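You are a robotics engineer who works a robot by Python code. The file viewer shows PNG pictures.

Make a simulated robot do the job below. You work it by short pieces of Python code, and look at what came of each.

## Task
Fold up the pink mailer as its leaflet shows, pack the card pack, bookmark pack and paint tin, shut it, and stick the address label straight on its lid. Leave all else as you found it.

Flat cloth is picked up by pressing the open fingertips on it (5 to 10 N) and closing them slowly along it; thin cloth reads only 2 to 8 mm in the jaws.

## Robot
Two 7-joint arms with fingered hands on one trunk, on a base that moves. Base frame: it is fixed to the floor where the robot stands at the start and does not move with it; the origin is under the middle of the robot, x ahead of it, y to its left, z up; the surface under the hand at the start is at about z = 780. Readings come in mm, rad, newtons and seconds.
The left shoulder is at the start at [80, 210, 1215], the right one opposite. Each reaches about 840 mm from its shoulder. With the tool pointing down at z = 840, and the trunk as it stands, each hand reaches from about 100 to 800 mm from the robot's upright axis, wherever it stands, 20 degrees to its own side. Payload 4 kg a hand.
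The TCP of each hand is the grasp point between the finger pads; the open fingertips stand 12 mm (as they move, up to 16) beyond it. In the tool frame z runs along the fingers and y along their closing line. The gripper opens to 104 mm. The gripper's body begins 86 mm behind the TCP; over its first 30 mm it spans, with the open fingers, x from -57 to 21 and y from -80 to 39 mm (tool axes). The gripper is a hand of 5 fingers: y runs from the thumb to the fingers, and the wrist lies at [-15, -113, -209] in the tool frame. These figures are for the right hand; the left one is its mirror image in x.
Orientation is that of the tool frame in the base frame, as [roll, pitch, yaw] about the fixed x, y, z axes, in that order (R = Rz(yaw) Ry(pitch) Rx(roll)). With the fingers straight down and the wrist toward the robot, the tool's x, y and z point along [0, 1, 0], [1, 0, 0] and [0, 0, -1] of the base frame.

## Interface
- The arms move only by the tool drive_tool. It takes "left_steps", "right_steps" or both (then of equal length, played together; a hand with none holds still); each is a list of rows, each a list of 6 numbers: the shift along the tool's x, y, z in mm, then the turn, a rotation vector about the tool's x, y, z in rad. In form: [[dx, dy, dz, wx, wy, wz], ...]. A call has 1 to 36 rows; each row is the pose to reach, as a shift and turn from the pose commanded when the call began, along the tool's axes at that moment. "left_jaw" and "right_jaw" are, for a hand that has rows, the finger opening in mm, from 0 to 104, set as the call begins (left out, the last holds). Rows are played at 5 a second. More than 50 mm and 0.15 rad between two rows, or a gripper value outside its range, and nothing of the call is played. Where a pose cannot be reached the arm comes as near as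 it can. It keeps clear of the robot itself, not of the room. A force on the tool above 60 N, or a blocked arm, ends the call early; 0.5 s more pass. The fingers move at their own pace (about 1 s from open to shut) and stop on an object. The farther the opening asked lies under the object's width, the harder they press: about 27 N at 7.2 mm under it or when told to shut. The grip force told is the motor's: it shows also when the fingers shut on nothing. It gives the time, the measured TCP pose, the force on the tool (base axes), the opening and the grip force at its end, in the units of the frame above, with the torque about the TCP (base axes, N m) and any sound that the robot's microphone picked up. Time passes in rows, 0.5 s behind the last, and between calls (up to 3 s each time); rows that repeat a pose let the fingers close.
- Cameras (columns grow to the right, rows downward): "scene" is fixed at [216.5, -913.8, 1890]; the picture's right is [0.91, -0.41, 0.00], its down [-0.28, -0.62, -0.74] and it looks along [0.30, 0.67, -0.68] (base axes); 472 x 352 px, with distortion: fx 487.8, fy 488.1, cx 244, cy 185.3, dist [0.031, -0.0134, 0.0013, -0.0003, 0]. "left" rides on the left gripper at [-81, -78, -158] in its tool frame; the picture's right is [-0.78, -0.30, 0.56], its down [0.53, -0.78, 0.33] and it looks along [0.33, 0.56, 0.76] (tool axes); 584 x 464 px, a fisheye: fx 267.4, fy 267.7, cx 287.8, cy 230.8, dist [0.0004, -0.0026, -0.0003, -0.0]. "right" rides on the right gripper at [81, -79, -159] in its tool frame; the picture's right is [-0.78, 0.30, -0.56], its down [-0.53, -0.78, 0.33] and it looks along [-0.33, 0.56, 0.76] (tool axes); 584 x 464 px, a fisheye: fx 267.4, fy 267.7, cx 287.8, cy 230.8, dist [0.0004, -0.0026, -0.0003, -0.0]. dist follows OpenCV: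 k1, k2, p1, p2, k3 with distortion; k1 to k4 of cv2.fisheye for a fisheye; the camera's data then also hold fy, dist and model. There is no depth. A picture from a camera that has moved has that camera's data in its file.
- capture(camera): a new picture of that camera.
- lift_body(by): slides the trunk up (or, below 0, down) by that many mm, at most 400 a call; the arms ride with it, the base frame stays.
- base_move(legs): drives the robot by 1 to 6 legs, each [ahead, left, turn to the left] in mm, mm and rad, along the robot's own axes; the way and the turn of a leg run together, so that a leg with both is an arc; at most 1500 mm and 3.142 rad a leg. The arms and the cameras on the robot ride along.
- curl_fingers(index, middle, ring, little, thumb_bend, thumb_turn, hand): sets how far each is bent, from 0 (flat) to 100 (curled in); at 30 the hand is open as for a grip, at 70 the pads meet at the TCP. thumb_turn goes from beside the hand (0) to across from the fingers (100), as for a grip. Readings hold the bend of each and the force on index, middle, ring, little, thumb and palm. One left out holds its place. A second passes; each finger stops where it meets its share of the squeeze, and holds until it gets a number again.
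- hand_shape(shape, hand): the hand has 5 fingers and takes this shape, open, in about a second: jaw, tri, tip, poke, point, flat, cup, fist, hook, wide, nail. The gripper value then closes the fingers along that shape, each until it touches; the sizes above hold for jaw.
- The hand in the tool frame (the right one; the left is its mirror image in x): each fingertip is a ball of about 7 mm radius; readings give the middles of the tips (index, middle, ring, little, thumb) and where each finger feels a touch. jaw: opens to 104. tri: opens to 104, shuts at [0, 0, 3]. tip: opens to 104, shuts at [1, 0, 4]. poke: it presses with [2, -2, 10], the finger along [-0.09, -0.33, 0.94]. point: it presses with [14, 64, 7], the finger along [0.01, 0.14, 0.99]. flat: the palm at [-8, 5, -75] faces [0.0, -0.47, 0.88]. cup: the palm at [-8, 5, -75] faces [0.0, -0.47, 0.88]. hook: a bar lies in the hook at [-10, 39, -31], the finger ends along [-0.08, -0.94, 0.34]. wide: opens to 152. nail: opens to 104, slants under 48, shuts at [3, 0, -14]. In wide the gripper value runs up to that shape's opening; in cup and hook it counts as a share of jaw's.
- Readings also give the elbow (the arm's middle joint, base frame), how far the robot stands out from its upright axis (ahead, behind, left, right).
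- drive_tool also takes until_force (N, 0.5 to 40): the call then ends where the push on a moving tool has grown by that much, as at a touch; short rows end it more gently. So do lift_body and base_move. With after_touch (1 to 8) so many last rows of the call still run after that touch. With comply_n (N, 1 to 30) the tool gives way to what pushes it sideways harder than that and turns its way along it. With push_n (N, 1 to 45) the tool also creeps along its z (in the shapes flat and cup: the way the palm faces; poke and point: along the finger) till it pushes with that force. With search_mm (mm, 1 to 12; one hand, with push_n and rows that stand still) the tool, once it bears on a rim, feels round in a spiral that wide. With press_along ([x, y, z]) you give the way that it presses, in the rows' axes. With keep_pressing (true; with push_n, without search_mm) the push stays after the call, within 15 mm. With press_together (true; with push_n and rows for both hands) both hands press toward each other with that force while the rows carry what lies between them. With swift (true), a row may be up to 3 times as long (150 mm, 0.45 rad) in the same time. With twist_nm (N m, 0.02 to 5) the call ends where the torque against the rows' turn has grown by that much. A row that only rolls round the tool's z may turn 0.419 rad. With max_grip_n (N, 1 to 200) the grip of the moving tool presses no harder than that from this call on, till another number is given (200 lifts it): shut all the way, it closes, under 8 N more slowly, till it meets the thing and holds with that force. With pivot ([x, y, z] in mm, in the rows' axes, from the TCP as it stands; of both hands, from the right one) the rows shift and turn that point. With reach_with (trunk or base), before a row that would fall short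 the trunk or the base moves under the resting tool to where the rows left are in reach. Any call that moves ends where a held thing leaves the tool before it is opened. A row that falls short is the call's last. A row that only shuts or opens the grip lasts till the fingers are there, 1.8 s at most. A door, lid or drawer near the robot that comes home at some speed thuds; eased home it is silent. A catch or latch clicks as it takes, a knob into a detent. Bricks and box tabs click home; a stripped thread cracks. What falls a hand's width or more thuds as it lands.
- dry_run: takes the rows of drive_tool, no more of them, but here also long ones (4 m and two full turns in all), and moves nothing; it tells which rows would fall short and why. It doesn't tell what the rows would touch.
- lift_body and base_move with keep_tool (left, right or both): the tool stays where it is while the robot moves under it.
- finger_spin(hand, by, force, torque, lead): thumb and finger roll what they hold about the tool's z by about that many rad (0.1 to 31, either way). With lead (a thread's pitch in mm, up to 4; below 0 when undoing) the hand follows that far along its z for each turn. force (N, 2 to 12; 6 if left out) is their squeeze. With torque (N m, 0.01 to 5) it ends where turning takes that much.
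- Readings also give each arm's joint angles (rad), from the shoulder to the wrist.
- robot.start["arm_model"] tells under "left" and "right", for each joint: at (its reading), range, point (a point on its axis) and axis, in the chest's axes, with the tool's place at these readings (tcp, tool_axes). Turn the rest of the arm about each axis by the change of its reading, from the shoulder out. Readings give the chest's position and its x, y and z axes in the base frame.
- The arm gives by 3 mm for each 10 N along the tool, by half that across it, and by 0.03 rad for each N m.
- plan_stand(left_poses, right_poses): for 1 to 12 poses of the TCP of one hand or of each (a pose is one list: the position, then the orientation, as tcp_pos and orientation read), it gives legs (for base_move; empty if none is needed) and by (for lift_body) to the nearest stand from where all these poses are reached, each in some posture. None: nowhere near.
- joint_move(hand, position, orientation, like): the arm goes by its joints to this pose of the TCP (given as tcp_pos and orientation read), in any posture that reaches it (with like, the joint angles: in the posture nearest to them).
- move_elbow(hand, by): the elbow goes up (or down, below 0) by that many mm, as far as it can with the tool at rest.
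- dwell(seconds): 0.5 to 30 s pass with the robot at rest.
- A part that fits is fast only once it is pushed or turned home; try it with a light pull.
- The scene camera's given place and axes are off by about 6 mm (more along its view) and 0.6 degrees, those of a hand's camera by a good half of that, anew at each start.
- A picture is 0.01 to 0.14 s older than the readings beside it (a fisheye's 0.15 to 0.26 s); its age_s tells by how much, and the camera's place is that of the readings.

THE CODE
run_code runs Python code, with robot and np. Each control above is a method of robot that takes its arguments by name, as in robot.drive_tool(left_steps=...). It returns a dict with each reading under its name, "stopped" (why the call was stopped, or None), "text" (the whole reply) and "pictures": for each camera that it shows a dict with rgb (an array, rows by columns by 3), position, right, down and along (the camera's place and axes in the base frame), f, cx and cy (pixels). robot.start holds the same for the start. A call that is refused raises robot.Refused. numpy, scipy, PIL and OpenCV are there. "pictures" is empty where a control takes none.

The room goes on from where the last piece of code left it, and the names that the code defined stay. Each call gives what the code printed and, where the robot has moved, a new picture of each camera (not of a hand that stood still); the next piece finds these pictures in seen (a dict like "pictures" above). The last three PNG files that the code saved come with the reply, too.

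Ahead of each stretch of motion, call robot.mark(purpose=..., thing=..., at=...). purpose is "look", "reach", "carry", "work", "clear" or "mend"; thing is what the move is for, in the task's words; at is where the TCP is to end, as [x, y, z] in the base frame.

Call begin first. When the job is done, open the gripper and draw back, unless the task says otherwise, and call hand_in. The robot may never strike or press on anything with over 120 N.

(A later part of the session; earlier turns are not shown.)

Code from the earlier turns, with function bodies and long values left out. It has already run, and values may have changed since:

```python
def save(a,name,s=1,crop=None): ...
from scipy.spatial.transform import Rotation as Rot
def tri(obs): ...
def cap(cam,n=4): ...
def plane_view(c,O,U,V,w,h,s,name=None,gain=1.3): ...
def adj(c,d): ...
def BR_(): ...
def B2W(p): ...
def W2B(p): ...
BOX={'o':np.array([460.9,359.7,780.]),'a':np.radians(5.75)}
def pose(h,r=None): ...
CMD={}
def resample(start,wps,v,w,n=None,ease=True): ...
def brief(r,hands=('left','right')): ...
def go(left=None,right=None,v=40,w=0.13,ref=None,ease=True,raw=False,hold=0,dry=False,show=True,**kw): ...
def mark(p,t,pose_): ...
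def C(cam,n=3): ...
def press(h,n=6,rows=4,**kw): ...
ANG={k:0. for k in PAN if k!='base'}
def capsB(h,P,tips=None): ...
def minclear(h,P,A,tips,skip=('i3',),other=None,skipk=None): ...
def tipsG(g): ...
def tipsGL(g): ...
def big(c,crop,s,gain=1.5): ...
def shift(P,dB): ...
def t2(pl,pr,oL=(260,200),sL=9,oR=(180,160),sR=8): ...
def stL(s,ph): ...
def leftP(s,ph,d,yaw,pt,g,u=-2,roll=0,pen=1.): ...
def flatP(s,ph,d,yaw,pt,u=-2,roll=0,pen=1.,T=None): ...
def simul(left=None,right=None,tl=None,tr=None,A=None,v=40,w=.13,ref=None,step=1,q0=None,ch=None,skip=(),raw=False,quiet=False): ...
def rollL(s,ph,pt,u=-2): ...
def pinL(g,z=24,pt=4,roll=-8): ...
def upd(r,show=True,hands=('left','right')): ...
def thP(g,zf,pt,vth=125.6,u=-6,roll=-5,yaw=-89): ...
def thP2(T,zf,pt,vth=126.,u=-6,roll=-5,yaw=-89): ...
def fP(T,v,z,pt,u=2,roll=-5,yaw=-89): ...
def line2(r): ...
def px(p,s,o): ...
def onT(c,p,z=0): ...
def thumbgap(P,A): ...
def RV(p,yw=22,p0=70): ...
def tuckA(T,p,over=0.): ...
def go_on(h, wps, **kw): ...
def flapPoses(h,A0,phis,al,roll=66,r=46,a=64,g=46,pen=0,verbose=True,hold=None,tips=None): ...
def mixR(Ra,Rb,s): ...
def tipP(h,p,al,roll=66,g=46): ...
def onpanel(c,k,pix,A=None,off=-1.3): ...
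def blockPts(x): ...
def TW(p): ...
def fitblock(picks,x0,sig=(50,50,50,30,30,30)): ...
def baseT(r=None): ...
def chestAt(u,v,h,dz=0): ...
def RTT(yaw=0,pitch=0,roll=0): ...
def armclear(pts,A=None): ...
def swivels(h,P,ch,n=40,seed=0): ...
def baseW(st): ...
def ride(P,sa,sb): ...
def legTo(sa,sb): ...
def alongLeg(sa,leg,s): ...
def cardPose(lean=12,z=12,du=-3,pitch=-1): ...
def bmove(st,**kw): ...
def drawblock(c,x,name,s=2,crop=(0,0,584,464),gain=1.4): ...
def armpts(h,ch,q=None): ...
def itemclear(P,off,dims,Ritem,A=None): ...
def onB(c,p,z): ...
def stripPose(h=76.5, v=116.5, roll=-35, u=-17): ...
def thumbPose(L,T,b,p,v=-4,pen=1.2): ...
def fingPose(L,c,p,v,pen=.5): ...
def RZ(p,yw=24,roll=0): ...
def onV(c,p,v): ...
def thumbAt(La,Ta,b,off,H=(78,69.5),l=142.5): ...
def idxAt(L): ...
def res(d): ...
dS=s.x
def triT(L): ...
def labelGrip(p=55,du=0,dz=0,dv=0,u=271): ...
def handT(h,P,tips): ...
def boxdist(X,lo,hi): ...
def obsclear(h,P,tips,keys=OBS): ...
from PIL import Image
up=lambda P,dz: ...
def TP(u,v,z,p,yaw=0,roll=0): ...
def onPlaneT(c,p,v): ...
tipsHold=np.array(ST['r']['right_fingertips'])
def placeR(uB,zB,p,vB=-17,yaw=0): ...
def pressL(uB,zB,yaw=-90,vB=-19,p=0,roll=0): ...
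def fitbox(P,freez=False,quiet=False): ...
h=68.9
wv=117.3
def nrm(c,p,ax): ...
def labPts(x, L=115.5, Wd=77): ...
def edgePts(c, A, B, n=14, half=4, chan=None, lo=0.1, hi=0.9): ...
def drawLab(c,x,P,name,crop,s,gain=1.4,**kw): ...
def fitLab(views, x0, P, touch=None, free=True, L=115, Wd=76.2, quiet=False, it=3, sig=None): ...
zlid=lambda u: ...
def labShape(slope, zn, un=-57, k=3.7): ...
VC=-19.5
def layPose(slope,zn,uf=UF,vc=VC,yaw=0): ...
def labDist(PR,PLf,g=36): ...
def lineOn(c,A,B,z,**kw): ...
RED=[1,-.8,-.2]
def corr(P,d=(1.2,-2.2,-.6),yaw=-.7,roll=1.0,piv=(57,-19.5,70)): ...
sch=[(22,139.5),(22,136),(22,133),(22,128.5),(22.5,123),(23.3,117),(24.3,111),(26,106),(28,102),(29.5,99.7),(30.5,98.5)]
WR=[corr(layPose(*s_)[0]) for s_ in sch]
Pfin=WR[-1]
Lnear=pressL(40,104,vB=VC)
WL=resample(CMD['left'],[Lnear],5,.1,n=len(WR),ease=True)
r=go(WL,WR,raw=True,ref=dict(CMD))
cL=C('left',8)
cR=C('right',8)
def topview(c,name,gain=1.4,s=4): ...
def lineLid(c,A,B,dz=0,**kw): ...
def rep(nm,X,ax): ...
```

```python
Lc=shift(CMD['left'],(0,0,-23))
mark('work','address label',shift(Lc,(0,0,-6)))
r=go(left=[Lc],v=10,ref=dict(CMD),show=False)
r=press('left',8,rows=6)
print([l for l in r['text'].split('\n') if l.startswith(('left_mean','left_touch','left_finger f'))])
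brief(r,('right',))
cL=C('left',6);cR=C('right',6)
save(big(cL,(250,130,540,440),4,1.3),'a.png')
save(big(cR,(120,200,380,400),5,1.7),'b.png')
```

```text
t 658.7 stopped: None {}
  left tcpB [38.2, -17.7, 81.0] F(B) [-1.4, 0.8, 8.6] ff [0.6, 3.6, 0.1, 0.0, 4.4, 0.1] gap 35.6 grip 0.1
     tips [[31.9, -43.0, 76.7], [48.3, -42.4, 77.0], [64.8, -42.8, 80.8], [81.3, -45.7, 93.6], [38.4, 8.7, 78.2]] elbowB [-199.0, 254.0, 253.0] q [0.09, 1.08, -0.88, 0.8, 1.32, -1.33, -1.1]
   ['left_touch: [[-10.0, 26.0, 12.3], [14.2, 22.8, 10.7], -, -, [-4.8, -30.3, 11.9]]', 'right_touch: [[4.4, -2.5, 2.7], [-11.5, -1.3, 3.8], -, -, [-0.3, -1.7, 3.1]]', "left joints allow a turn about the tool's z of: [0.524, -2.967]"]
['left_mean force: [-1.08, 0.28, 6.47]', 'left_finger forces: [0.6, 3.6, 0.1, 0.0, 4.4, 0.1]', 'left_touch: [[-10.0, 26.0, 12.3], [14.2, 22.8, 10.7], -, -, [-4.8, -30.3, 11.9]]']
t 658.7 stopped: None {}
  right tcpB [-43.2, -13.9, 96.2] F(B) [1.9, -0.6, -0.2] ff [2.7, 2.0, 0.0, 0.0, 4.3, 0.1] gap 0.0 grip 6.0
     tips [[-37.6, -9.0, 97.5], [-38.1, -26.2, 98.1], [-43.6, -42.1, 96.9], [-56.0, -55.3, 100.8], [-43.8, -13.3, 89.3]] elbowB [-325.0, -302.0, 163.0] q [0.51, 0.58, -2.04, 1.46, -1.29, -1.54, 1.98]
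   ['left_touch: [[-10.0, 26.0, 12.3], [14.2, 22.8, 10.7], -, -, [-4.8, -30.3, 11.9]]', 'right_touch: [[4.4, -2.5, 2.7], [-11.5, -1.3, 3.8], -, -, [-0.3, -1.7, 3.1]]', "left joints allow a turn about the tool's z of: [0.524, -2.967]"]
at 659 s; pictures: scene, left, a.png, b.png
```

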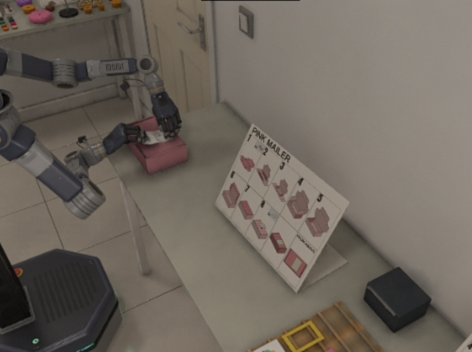

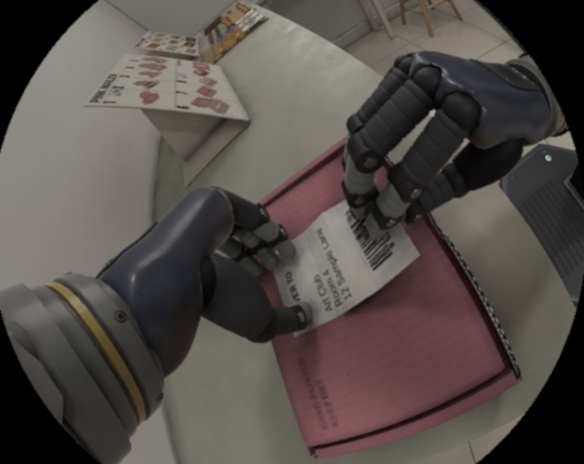

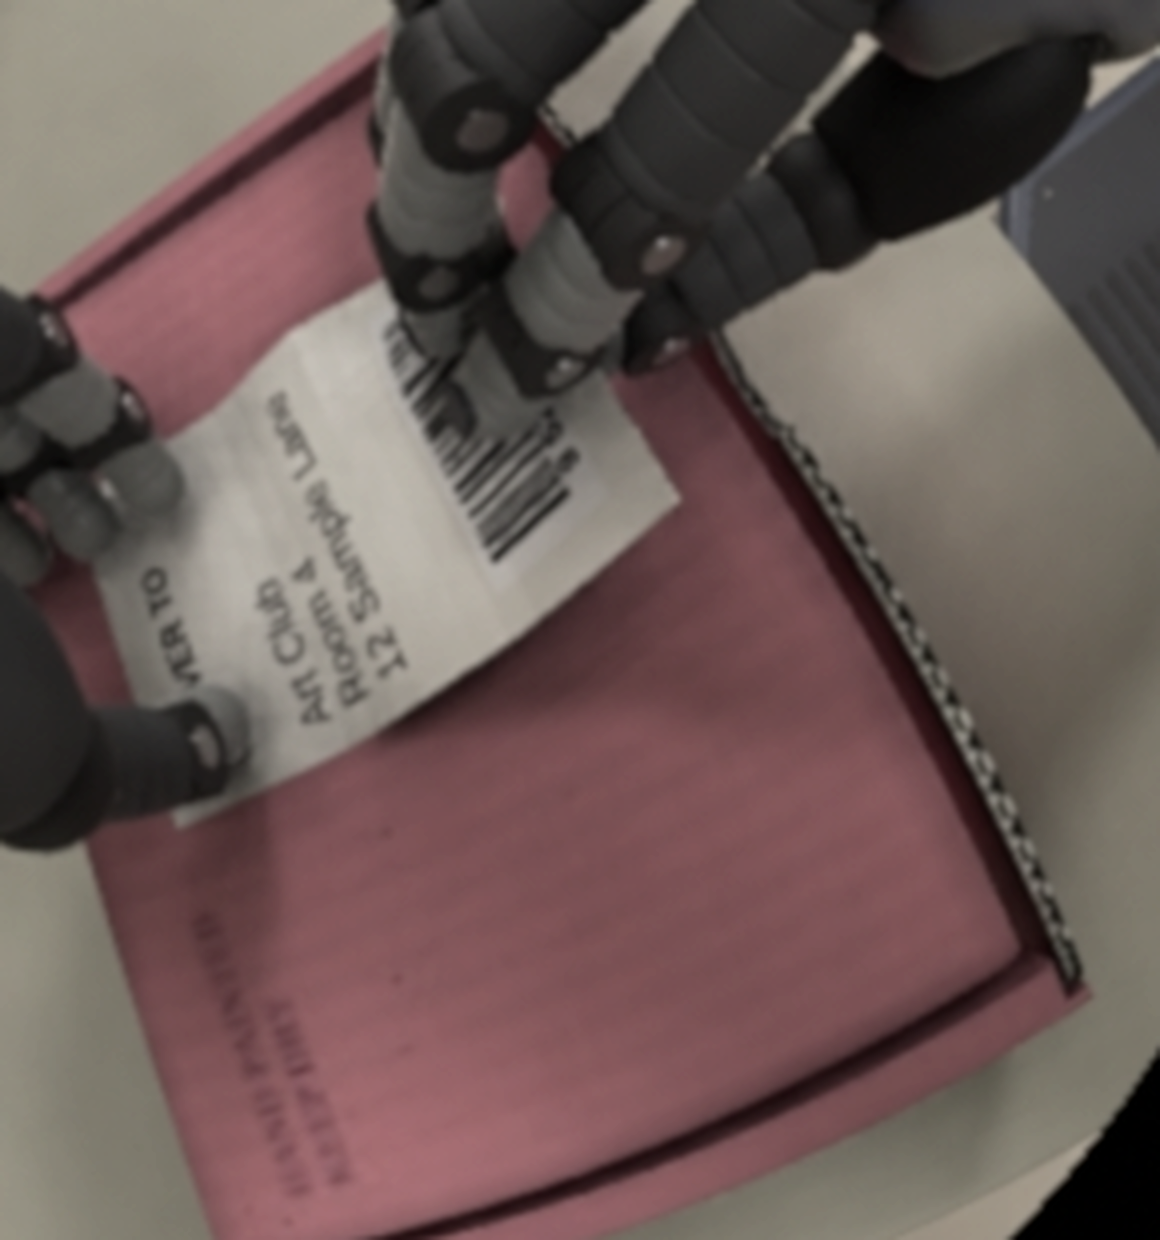

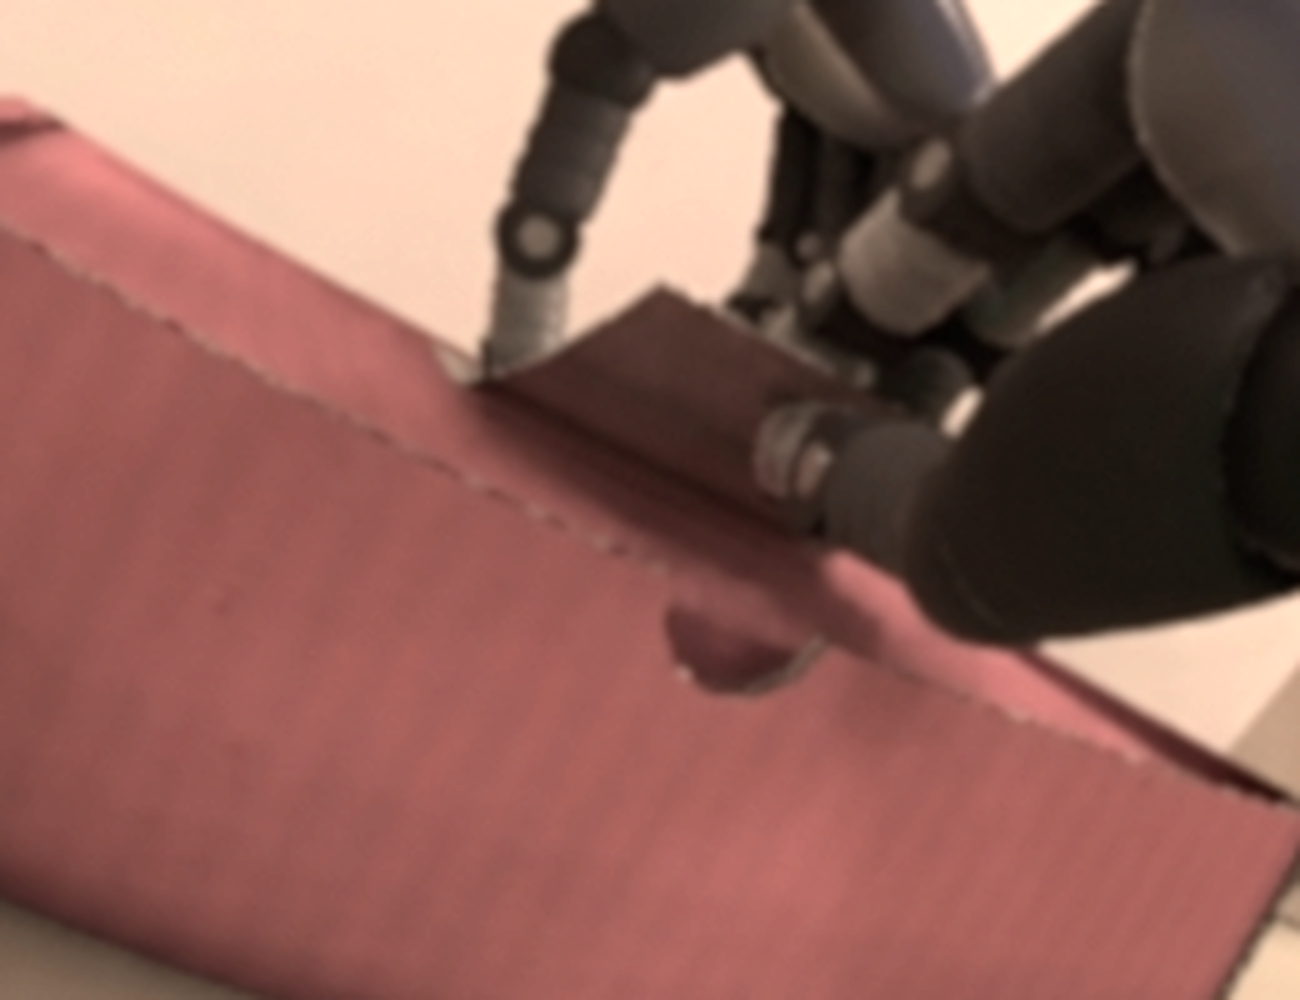

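```python
P0=CMD['right']
WRw=[shift(P0,(0,0,1.5)),shift(P0,(-4,0,2.5)),shift(P0,(-14,0,3)),shift(P0,(-27,0,4)),shift(P0,(-39,-5,8)),shift(P0,(-45,-22,16)),shift(P0,(-46,-48,26)),shift(P0,(-46,-72,34)),shift(P0,(-46,-84,38))]
for a in WRw: print(W2B(a[0]).round(1),minclear('right',a,ANG,tipsG(12),other=capsB('left',pose('left'),tipsGL(36))))
d=go(right=WRw,raw=True,ref=dict(CMD),dry=True)
if 'every row' in d['text']:
    mark('clear','address label',WRw[-1])
    r=go(right=WRw,raw=True,ref=dict(CMD),right_jaw=12)
    brief(r,('left',))
    cL=C('left',6);cR=C('right',6)
    save(big(cL,(250,130,540,440),4,1.3),'a.png')
    save(big(cR,(0,180,380,464),4,1.7),'b.png')
```

```text
[-41.6 -15.8  96.4] (2, 'L:t2')
[-45.6 -15.8  97.4] (3, 'L:t2')
[-55.6 -15.8  97.9] (5, 'F:t2')
[-68.6 -15.8  98.9] (8, 'L:t3')
[-80.6 -20.8 102.9] (15, 'F:t3')
[-86.6 -37.8 110.9] (24, 'F:t3')
[-87.6 -63.8 120.9] (34, 'F:t3')
[-87.6 -87.8 128.9] (42, 'F:t3')
[-87.6 -99.8 132.9] (45, 'rR:t3')
9 rows: every row is in reach
right fingertips at the last pose, as now bent (base frame): [[428.0, 421.0, 915.0], [430.0, 403.0, 915.0], [426.0, 387.0, 914.0], [416.0, 372.0, 918.0], [424.0, 414.0, 905.0]]
t 661.0 stopped: None {}
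  right tcpB [-89.7, -99.1, 134.1] F(B) [0.7, 0.5, 0.2] ff [0.0, 0.0, 0.0, 0.1, 1.1, 0.0] gap 16.3 grip 0.1
     tips [[-80.5, -94.5, 144.9], [-82.0, -112.2, 145.1], [-85.5, -127.8, 145.4], [-97.2, -141.3, 150.8], [-93.0, -98.5, 117.4]] elbowB [-331.0, -380.0, 213.0] q [0.86, 0.82, -2.46, 1.8, -1.26, -1.69, 2.0]
   ['left_touch: [-, [14.4, 23.3, 11.5], -, -, [-3.8, -28.4, 11.8]]', 'right_touch: [-, -, -, -, [-0.5, -10.3, 1.9]]', "right joints allow a turn about the tool's z of: [1.92, -1.92]"]
t 661.0 stopped: None {}
  left tcpB [36.7, -20.5, 82.0] F(B) [-1.4, -1.3, 8.3] ff [0.0, 3.7, 0.0, 0.0, 4.3, 0.0] gap 36.1 grip 0.1
     tips [[30.3, -45.7, 77.7], [46.7, -45.3, 78.2], [63.2, -45.7, 82.0], [79.5, -48.7, 94.8], [37.1, 5.9, 79.2]] elbowB [-202.0, 256.0, 254.0] q [0.09, 1.08, -0.88, 0.8, 1.32, -1.33, -1.1]
   ['left_touch: [-, [14.4, 23.3, 11.5], -, -, [-3.8, -28.4, 11.8]]', 'right_touch: [-, -, -, -, [-0.5, -10.3, 1.9]]', "right joints allow a turn about the tool's z of: [1.92, -1.92]"]
at 661 s; pictures: scene, right, a.png, b.png
```

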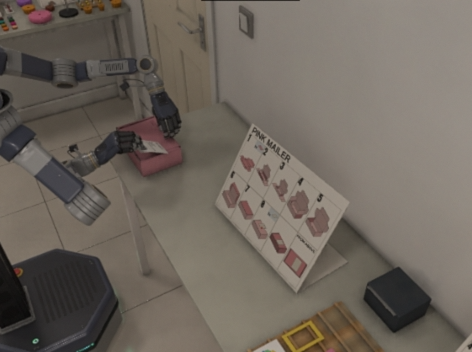

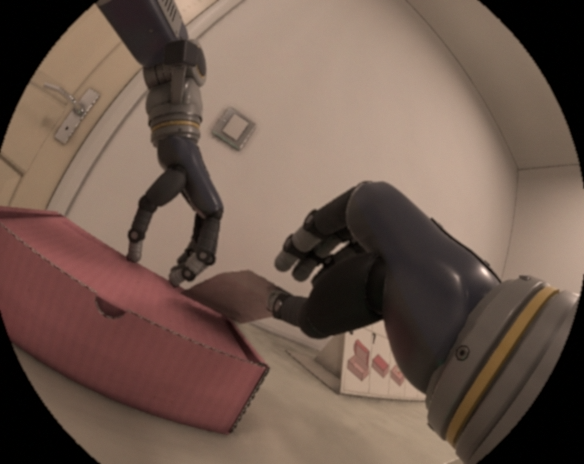

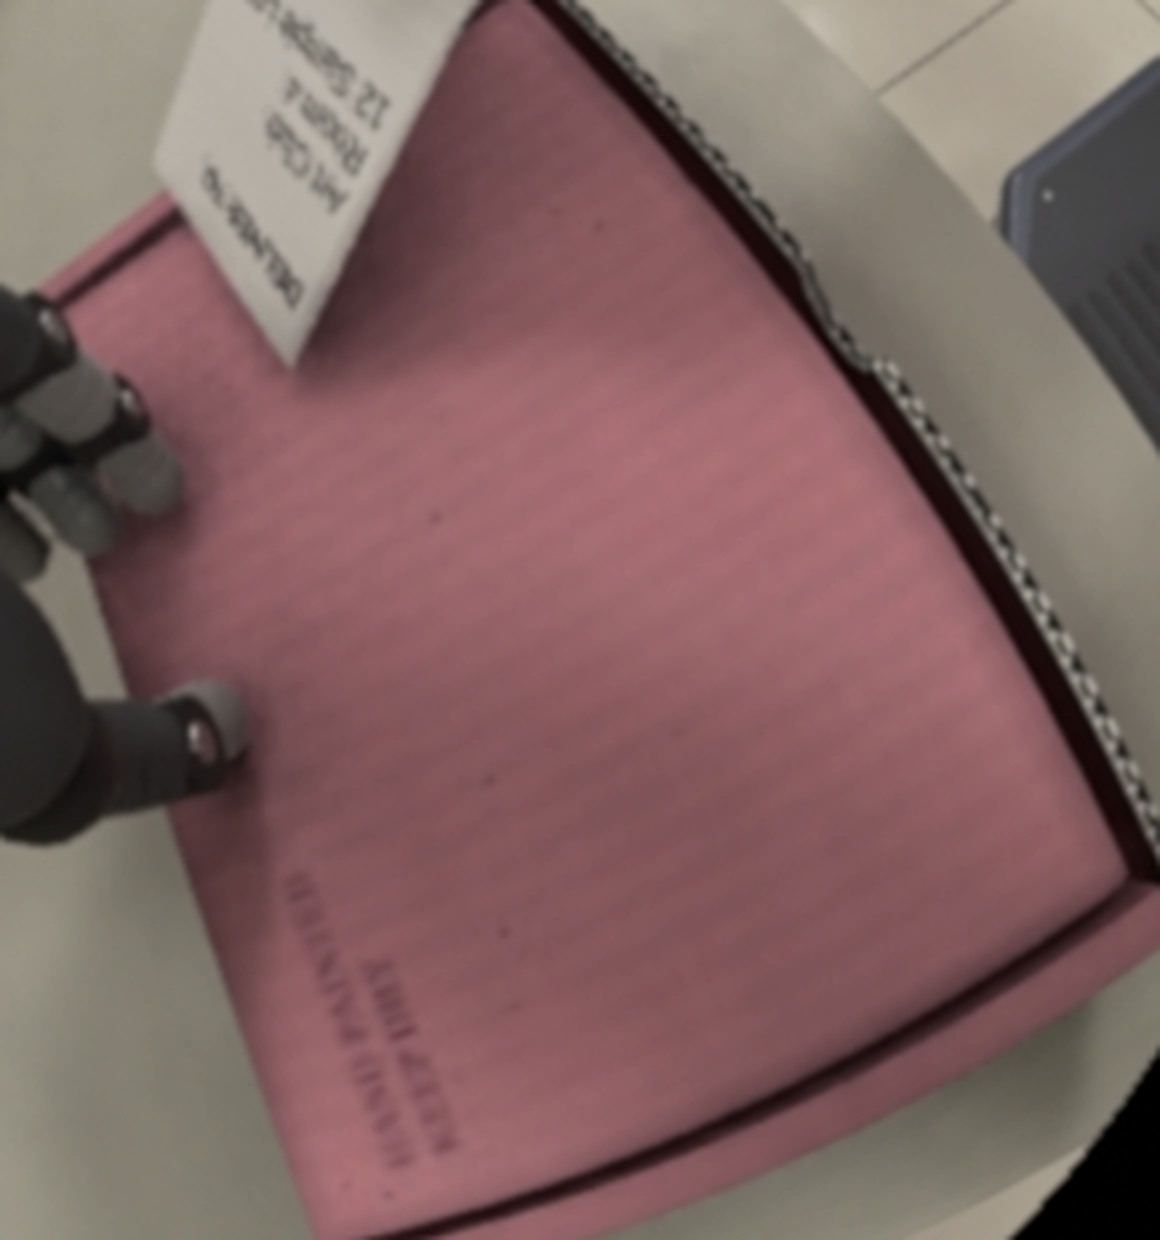

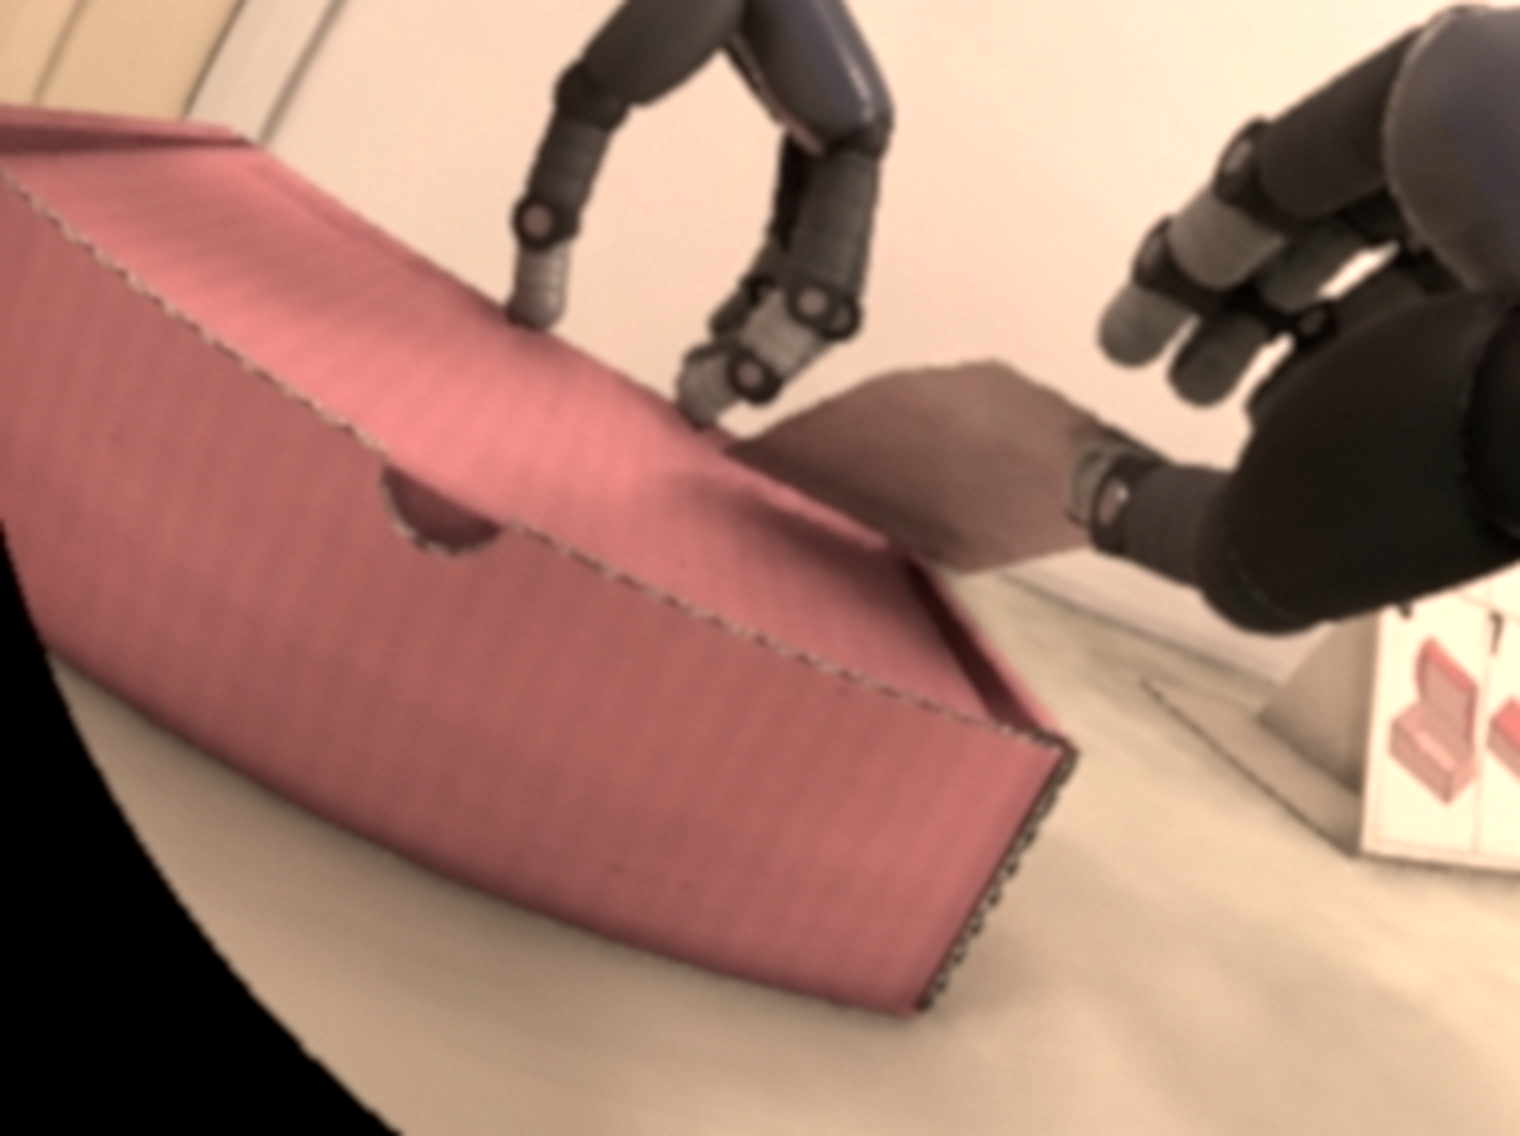

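```python
print(r['text'])
cL=C('left',10);cR=C('right',10);cSc=adj(cap('scene',8),dS)
cR_g,cL_g,cS_g=cR,cL,cSc
save(cL['rgb'],'a.png',2)
save(big(cR,(170,240,320,345),9,2.2),'b.png')
save(big(cL,(270,20,440,240),6,1.5),'c.png')
```

```text
clock: 661.0
left_tcp_pos: [538.8, 507.1, 862.5]
left_orientation: [3.136, -0.002, 0.107]
left_contact_force: [-1.2, -1.4, 8.3]
left_still pressing with: 8
left_torque: [0.03, 0.02, -0.03]
left_finger_gap: 36.1
left_grasp_force: 0.1
left_shape: jaw
left_bend: [56.0, 56.0, 56.0, 56.0, 56.0, 100.0]
left_finger forces: [0.0, 3.7, 0.0, 0.0, 4.3, 0.0]
left_fingertips: [[-6.2, 25.3, 4.4], [10.2, 24.7, 4.0], [26.7, 25.0, 0.2], [43.1, 28.0, -12.6], [0.2, -26.4, 2.7]]
left_touch: [-, [14.4, 23.3, 11.5], -, -, [-3.8, -28.4, 11.8]]
left_joint angles: [0.086, 1.077, -0.878, 0.803, 1.319, -1.328, -1.105]
left_elbow: [270.3, 754.6, 1034.1]
right_tcp_pos: [422.3, 414.5, 914.6]
right_orientation: [1.979, -0.045, 1.63]
right_contact_force: [0.6, 0.6, 0.2]
right_torque: [0.04, 0.02, 0.01]
right_finger_gap: 16.3
right_grasp_force: 0.1
right_shape: jaw
right_bend: [65.0, 65.0, 65.0, 65.0, 63.0, 100.0]
right_finger forces: [0.0, 0.0, 0.0, 0.1, 1.1, 0.0]
right_fingertips: [[5.6, 13.2, 4.0], [-12.1, 13.9, 3.1], [-27.8, 13.8, 0.3], [-41.7, 15.0, -12.2], [-0.3, -16.7, 3.5]]
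right_touch: [-, -, -, -, [-0.5, -10.3, 1.9]]
right_joint angles: [0.862, 0.82, -2.459, 1.805, -1.257, -1.688, 2.005]
right_elbow: [214.5, 107.5, 993.3]
right joints allow a turn about the tool's z of: [1.92, -1.92]
trunk travel left (down, up): [-563.0, 277.0]
robot x, y, heading: [-40.2, 479.9, 0.093]
stands out: [642.0, 270.0, 323.0, 460.0]
chest position: [-38.4, 476.3, 1188.8]
chest axes: [[0.9956, 0.094, -0.0015], [-0.094, 0.9956, 0.0006], [0.0015, -0.0004, 1.0]]
at 661 s; pictures: a.png, b.png, c.png
```

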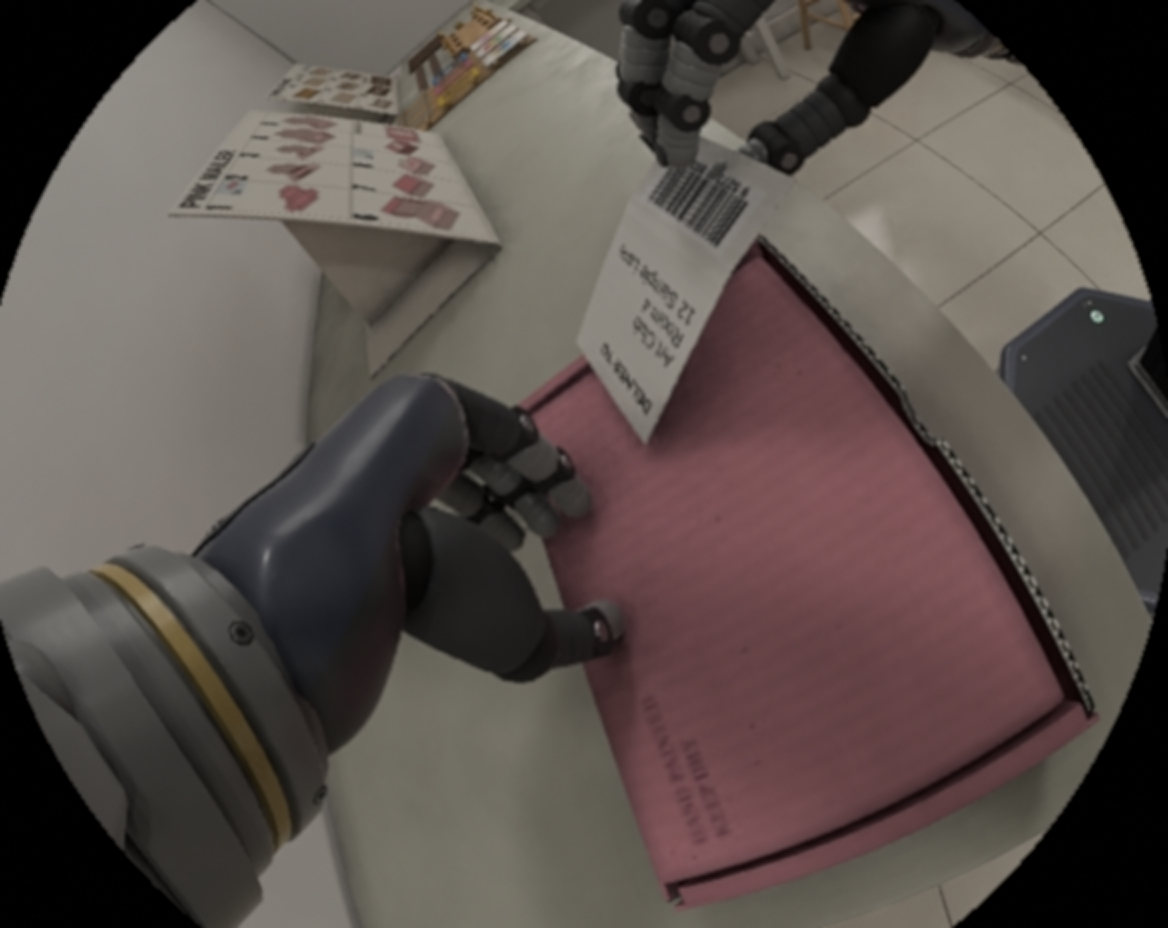

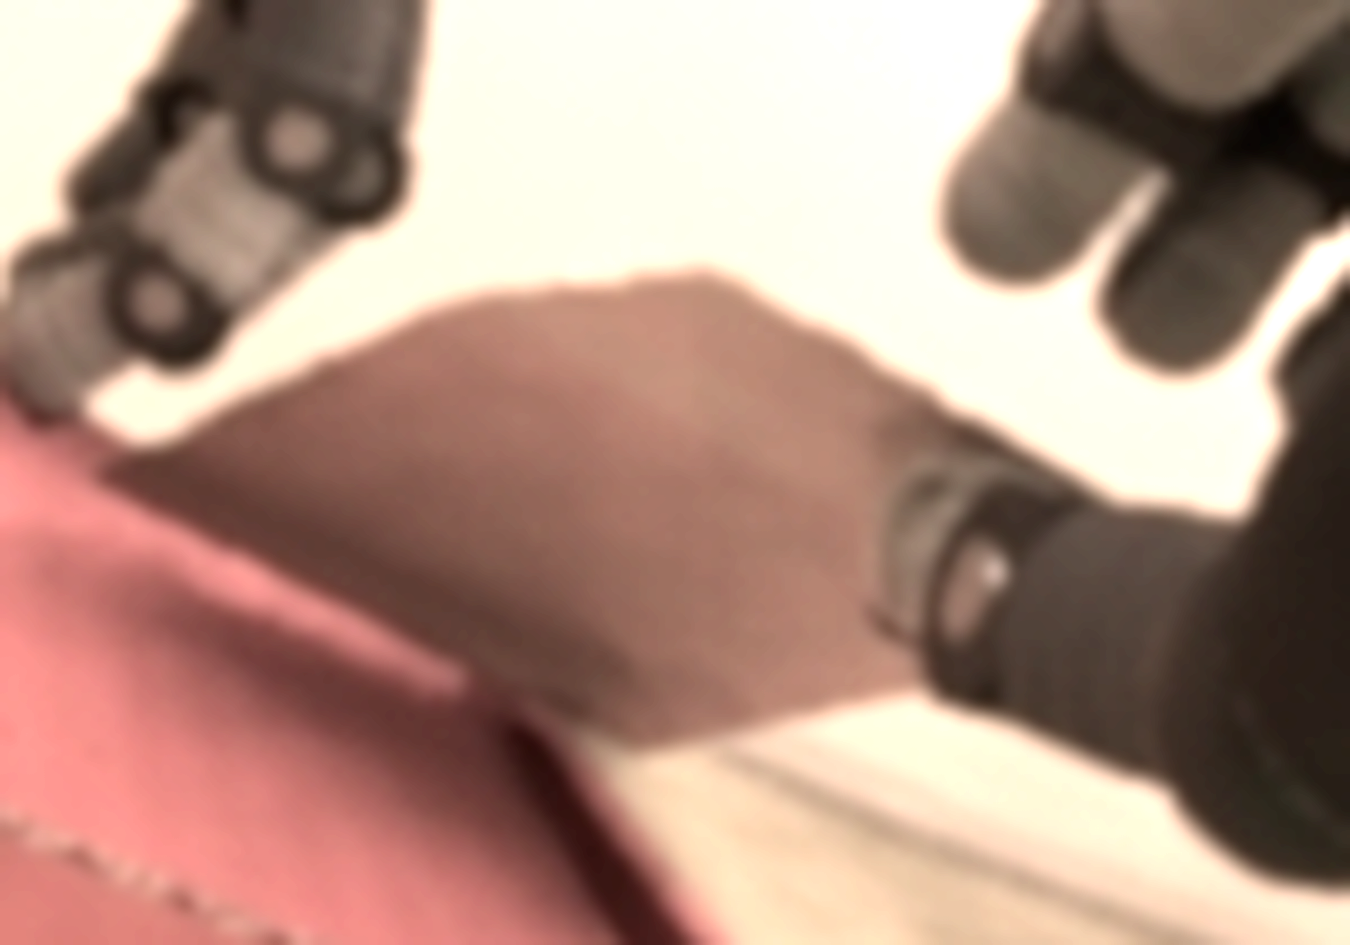

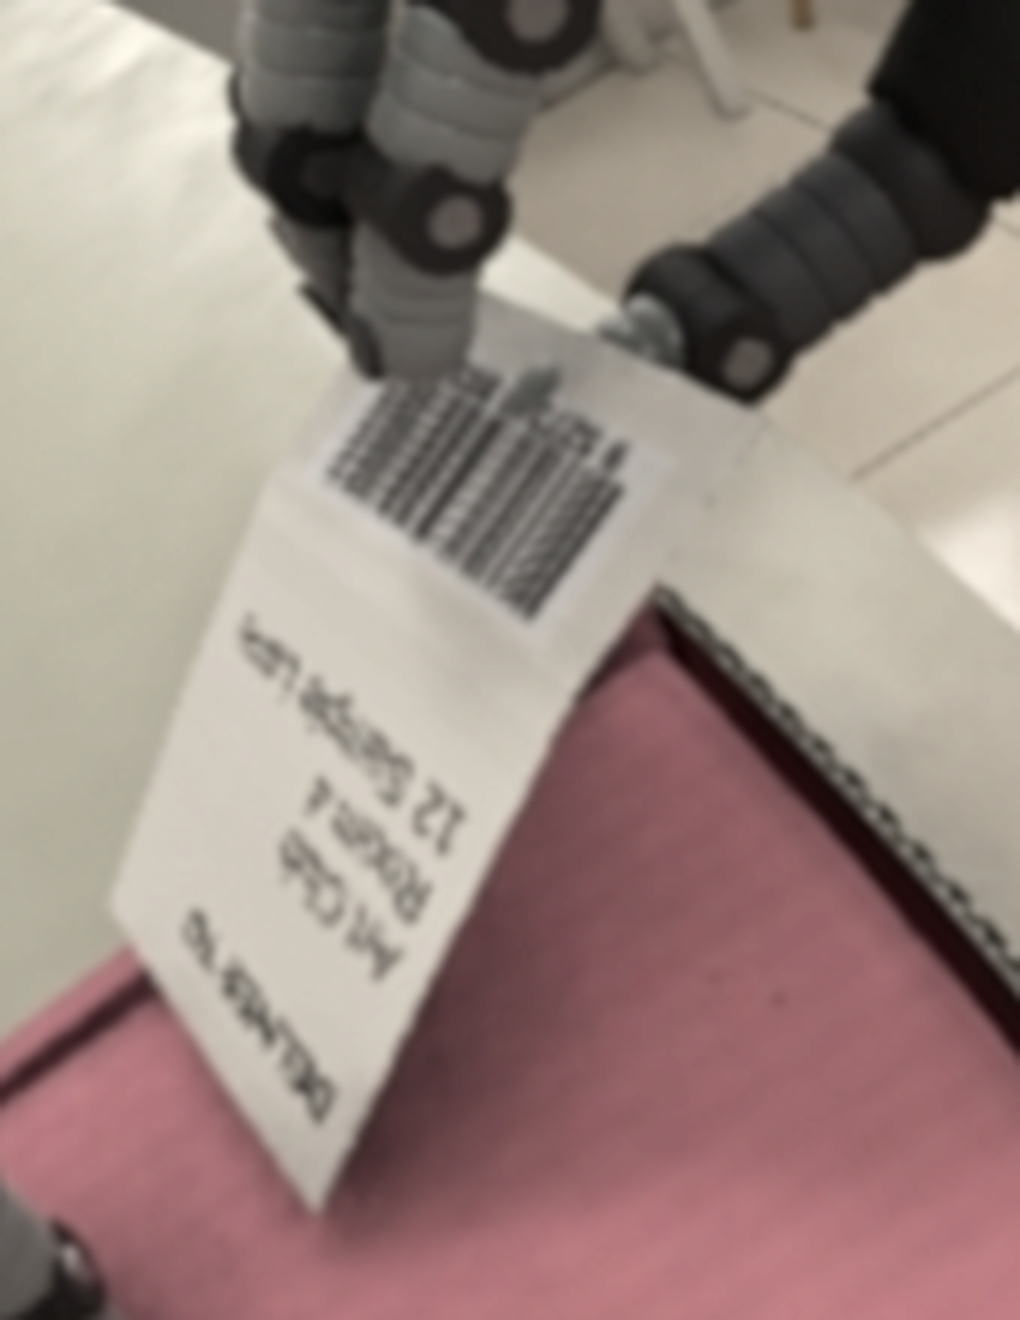

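```python
PLk=[(cL,X,px(p_,2,(0,0))) for X,p_ in [((74.6,wv,h),(678,908)),((-74.6,wv,h),(1099,716))]]+[(cL,(-74.6,-wv,h),px((657,580),6,(270,20)))]
PRk=[(cR,X,px(p_,4,(0,180))) for X,p_ in [((74.6,wv,h),(228,126)),((-74.6,-wv,h),(1080,750)),((-74.6,-wv,1),(925,1016))]]
for P in (PRk,PLk,PRk+PLk): fitbox(P);fitbox(P,True)
p,R=pose('right')
for nm,a,b in [('near-left',(705,268),(765,412)),('j1-left',(470,298),(575,700)),('far-left',(105,470),(315,1215)),('far-right',(640,750),(108,905))]:
    X,e=tri([(cR,*px(a,9,(170,240))),(cL,*px(b,6,(270,20)))]);print(nm,W2B(X).round(1),'tool',((X-p)@R).round(1),e)
print('near-right ray, j1-right ray')
save(big(cL,(325,60,405,130),14,1.3),'a.png')
save(big(cSc,(105,105,200,185),13,1.5),'b.png')
```

```text
[-20.29  -0.66  -0.49] [[-0.1, 0.3], [-0.0, 0.1], [-0.0, -0.1]]
[-20.59  -0.47  -0.63   0.34] [[-0.0, 0.0], [0.1, -0.0], [-0.1, 0.0]]
[-21.55  -0.6   -0.4 ] [[0.4, -0.1], [0.0, 0.8], [-0.8, -3.1]]
[-21.34  -0.16  -0.25  -1.63] [[1.8, -0.2], [-0.5, 0.8], [-0.6, -1.6]]
[-21.12  -0.45  -0.3 ] [[-0.8, 0.1], [0.2, 0.4], [0.2, 0.3], [0.3, 0.3], [-0.2, 1.0], [-1.4, -2.8]]
[-21.09  -0.46  -0.28  -0.08] [[-0.8, 0.1], [0.2, 0.5], [0.2, 0.3], [0.3, 0.2], [-0.3, 1.0], [-1.4, -2.7]]
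near-left [-102.4  -65.8  126.6] tool [ 32.2 -14.   -9.8] [array([ 1. , -0.5]), array([0.5, 1. ])]
j1-left [-66.3 -61.  114. ] tool [ 38.4 -11.7  28.2] [array([-1.2,  0.3]), array([-0.6, -1.2])]
far-left [ -2.8 -51.2  74.9] tool [ 49.9 -23.1 101.6] [array([-1.3,  0.1]), array([-0.9, -1.4])]
far-right [   6.  -125.7   70.6] tool [-24.  -18.9 113.8] [array([-0.2, -0. ]), array([-0. , -0.1])]
near-right ray, j1-right ray
at 661 s; pictures: a.png, b.png
```

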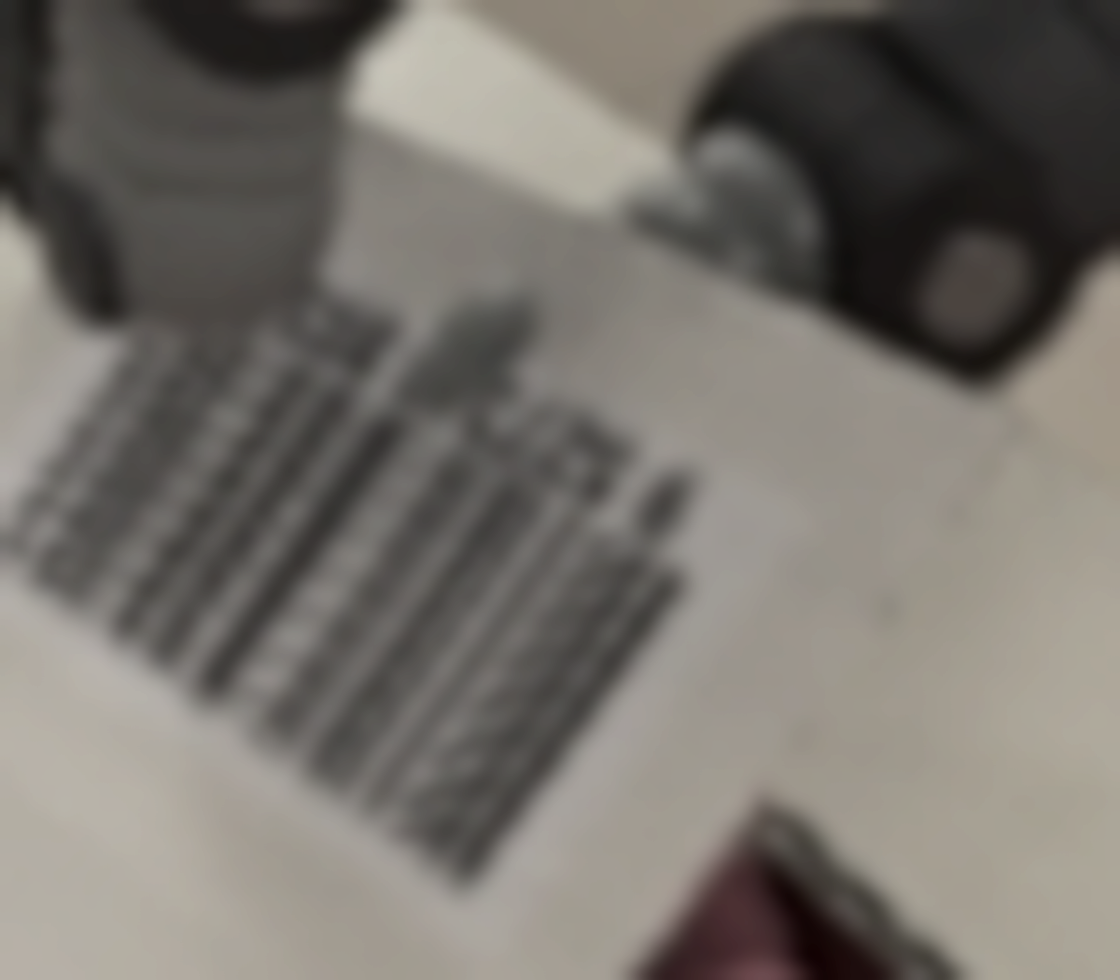

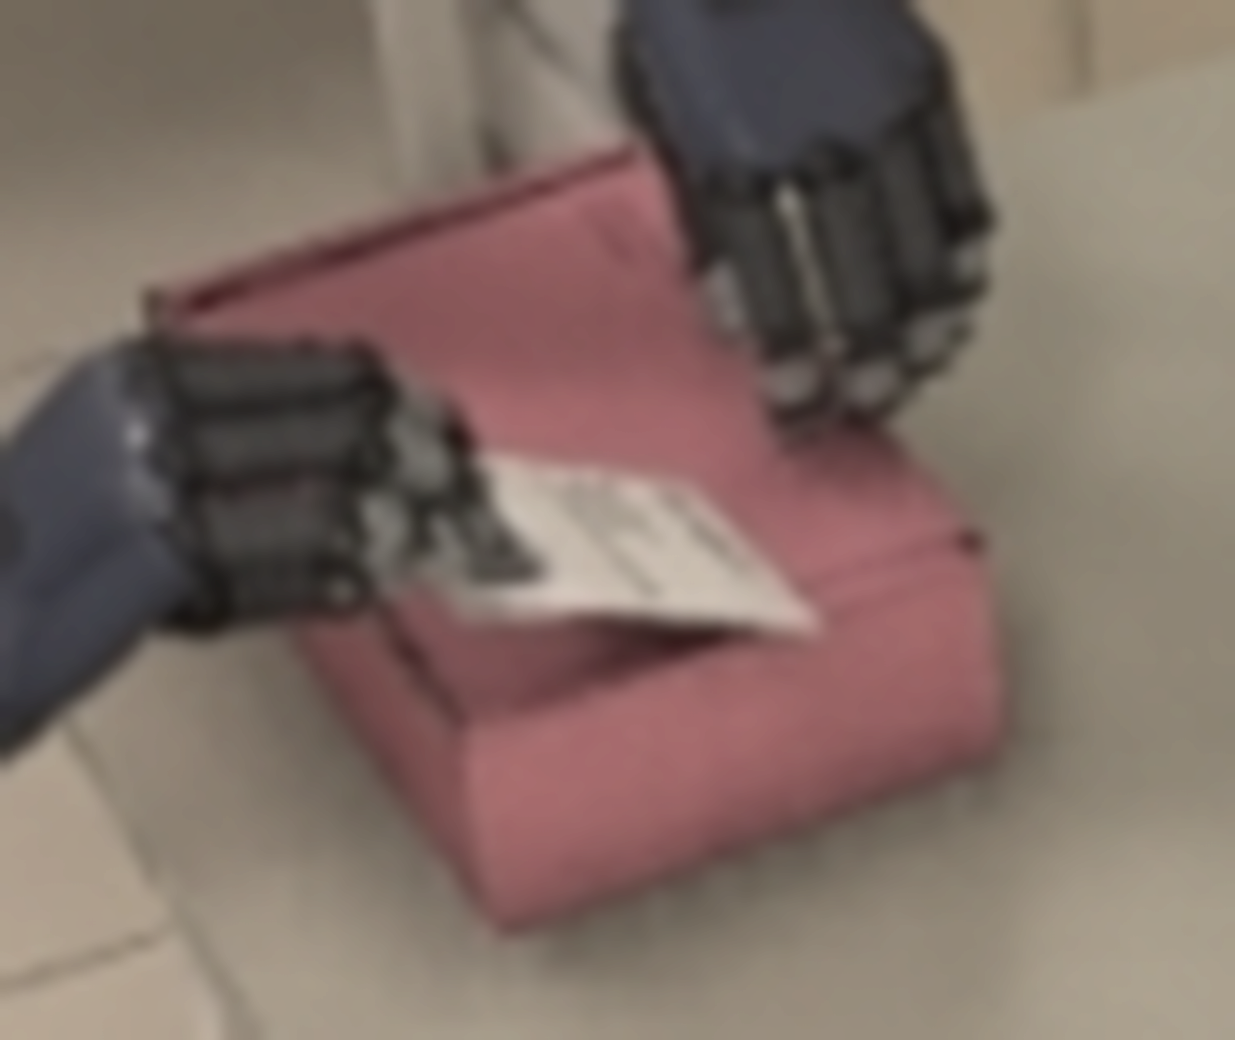

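```python
BOX['o']=B2W([-21.0,-0.5,0]);BOX['a']+=np.radians(-0.4)
CMD['left']=pose('left')
Lhov=pressL(54,152,vB=-8)
WL=resample(CMD['left'],[shift(CMD['left'],(0,0,20)),Lhov],14,.1,n=7)
mark('mend','address label',CMD['right'])
r=go(WL,[CMD['right']]*7,raw=True,ref=dict(CMD),right_jaw=0,max_grip_n=5)
print([l for l in r['text'].split('\n') if l.startswith('right_f') or 'touch' in l])
cL=C('left',8);cR=C('right',8)
save(big(cL,(270,60,480,300),5,1.4),'a.png')
save(big(cR,(170,225,320,345),8,2.0),'b.png')
```

```text
t 663.5 stopped: None {}
  left tcpB [51.0, -5.2, 151.7] F(B) [-0.6, -0.3, 0.2] ff [0.0, 0.0, 0.0, 0.0, 0.0, 0.1] gap 35.8 grip 0.1
     tips [[45.0, -30.6, 147.3], [61.4, -29.9, 147.7], [77.9, -30.0, 151.5], [94.4, -32.8, 164.3], [50.9, 21.2, 149.0]] elbowB [-176.0, 270.0, 272.0] q [0.14, 1.15, -0.84, 0.95, 1.32, -1.46, -0.97]
  right tcpB [-67.9, -99.1, 133.6] F(B) [0.1, -0.3, -0.3] ff [2.1, 0.8, 0.0, 0.0, 1.9, 0.0] gap 0.0 grip 5.2
     tips [[-61.9, -94.5, 135.5], [-63.6, -110.6, 136.9], [-68.7, -126.9, 131.1], [-80.0, -140.9, 138.2], [-68.9, -98.9, 126.6]] elbowB [-308.0, -382.0, 213.0] q [0.86, 0.82, -2.46, 1.81, -1.26, -1.69, 2.0]
   ['right_touch: [[5.2, -1.0, 2.5], [-10.9, 0.4, 2.9], -, -, [-0.4, -0.9, 3.0]]', "left joints allow a turn about the tool's z of: [0.698, -3.142]", "right joints allow a turn about the tool's z of: [1.92, -1.92]"]
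['right_finger_gap: 0.0', 'right_finger forces: [2.1, 0.8, 0.0, 0.0, 1.9, 0.0]', 'right_fingertips: [[5.0, 3.8, 4.6], [-11.1, 5.4, 3.0], [-27.9, -0.9, 1.1], [-42.1, 2.0, -11.7], [-0.1, -6.9, 1.8]]', 'right_touch: [[5.2, -1.0, 2.5], [-10.9, 0.4, 2.9], -, -, [-0.4, -0.9, 3.0]]']
at 664 s; pictures: scene, right, left, a.png, b.png
```

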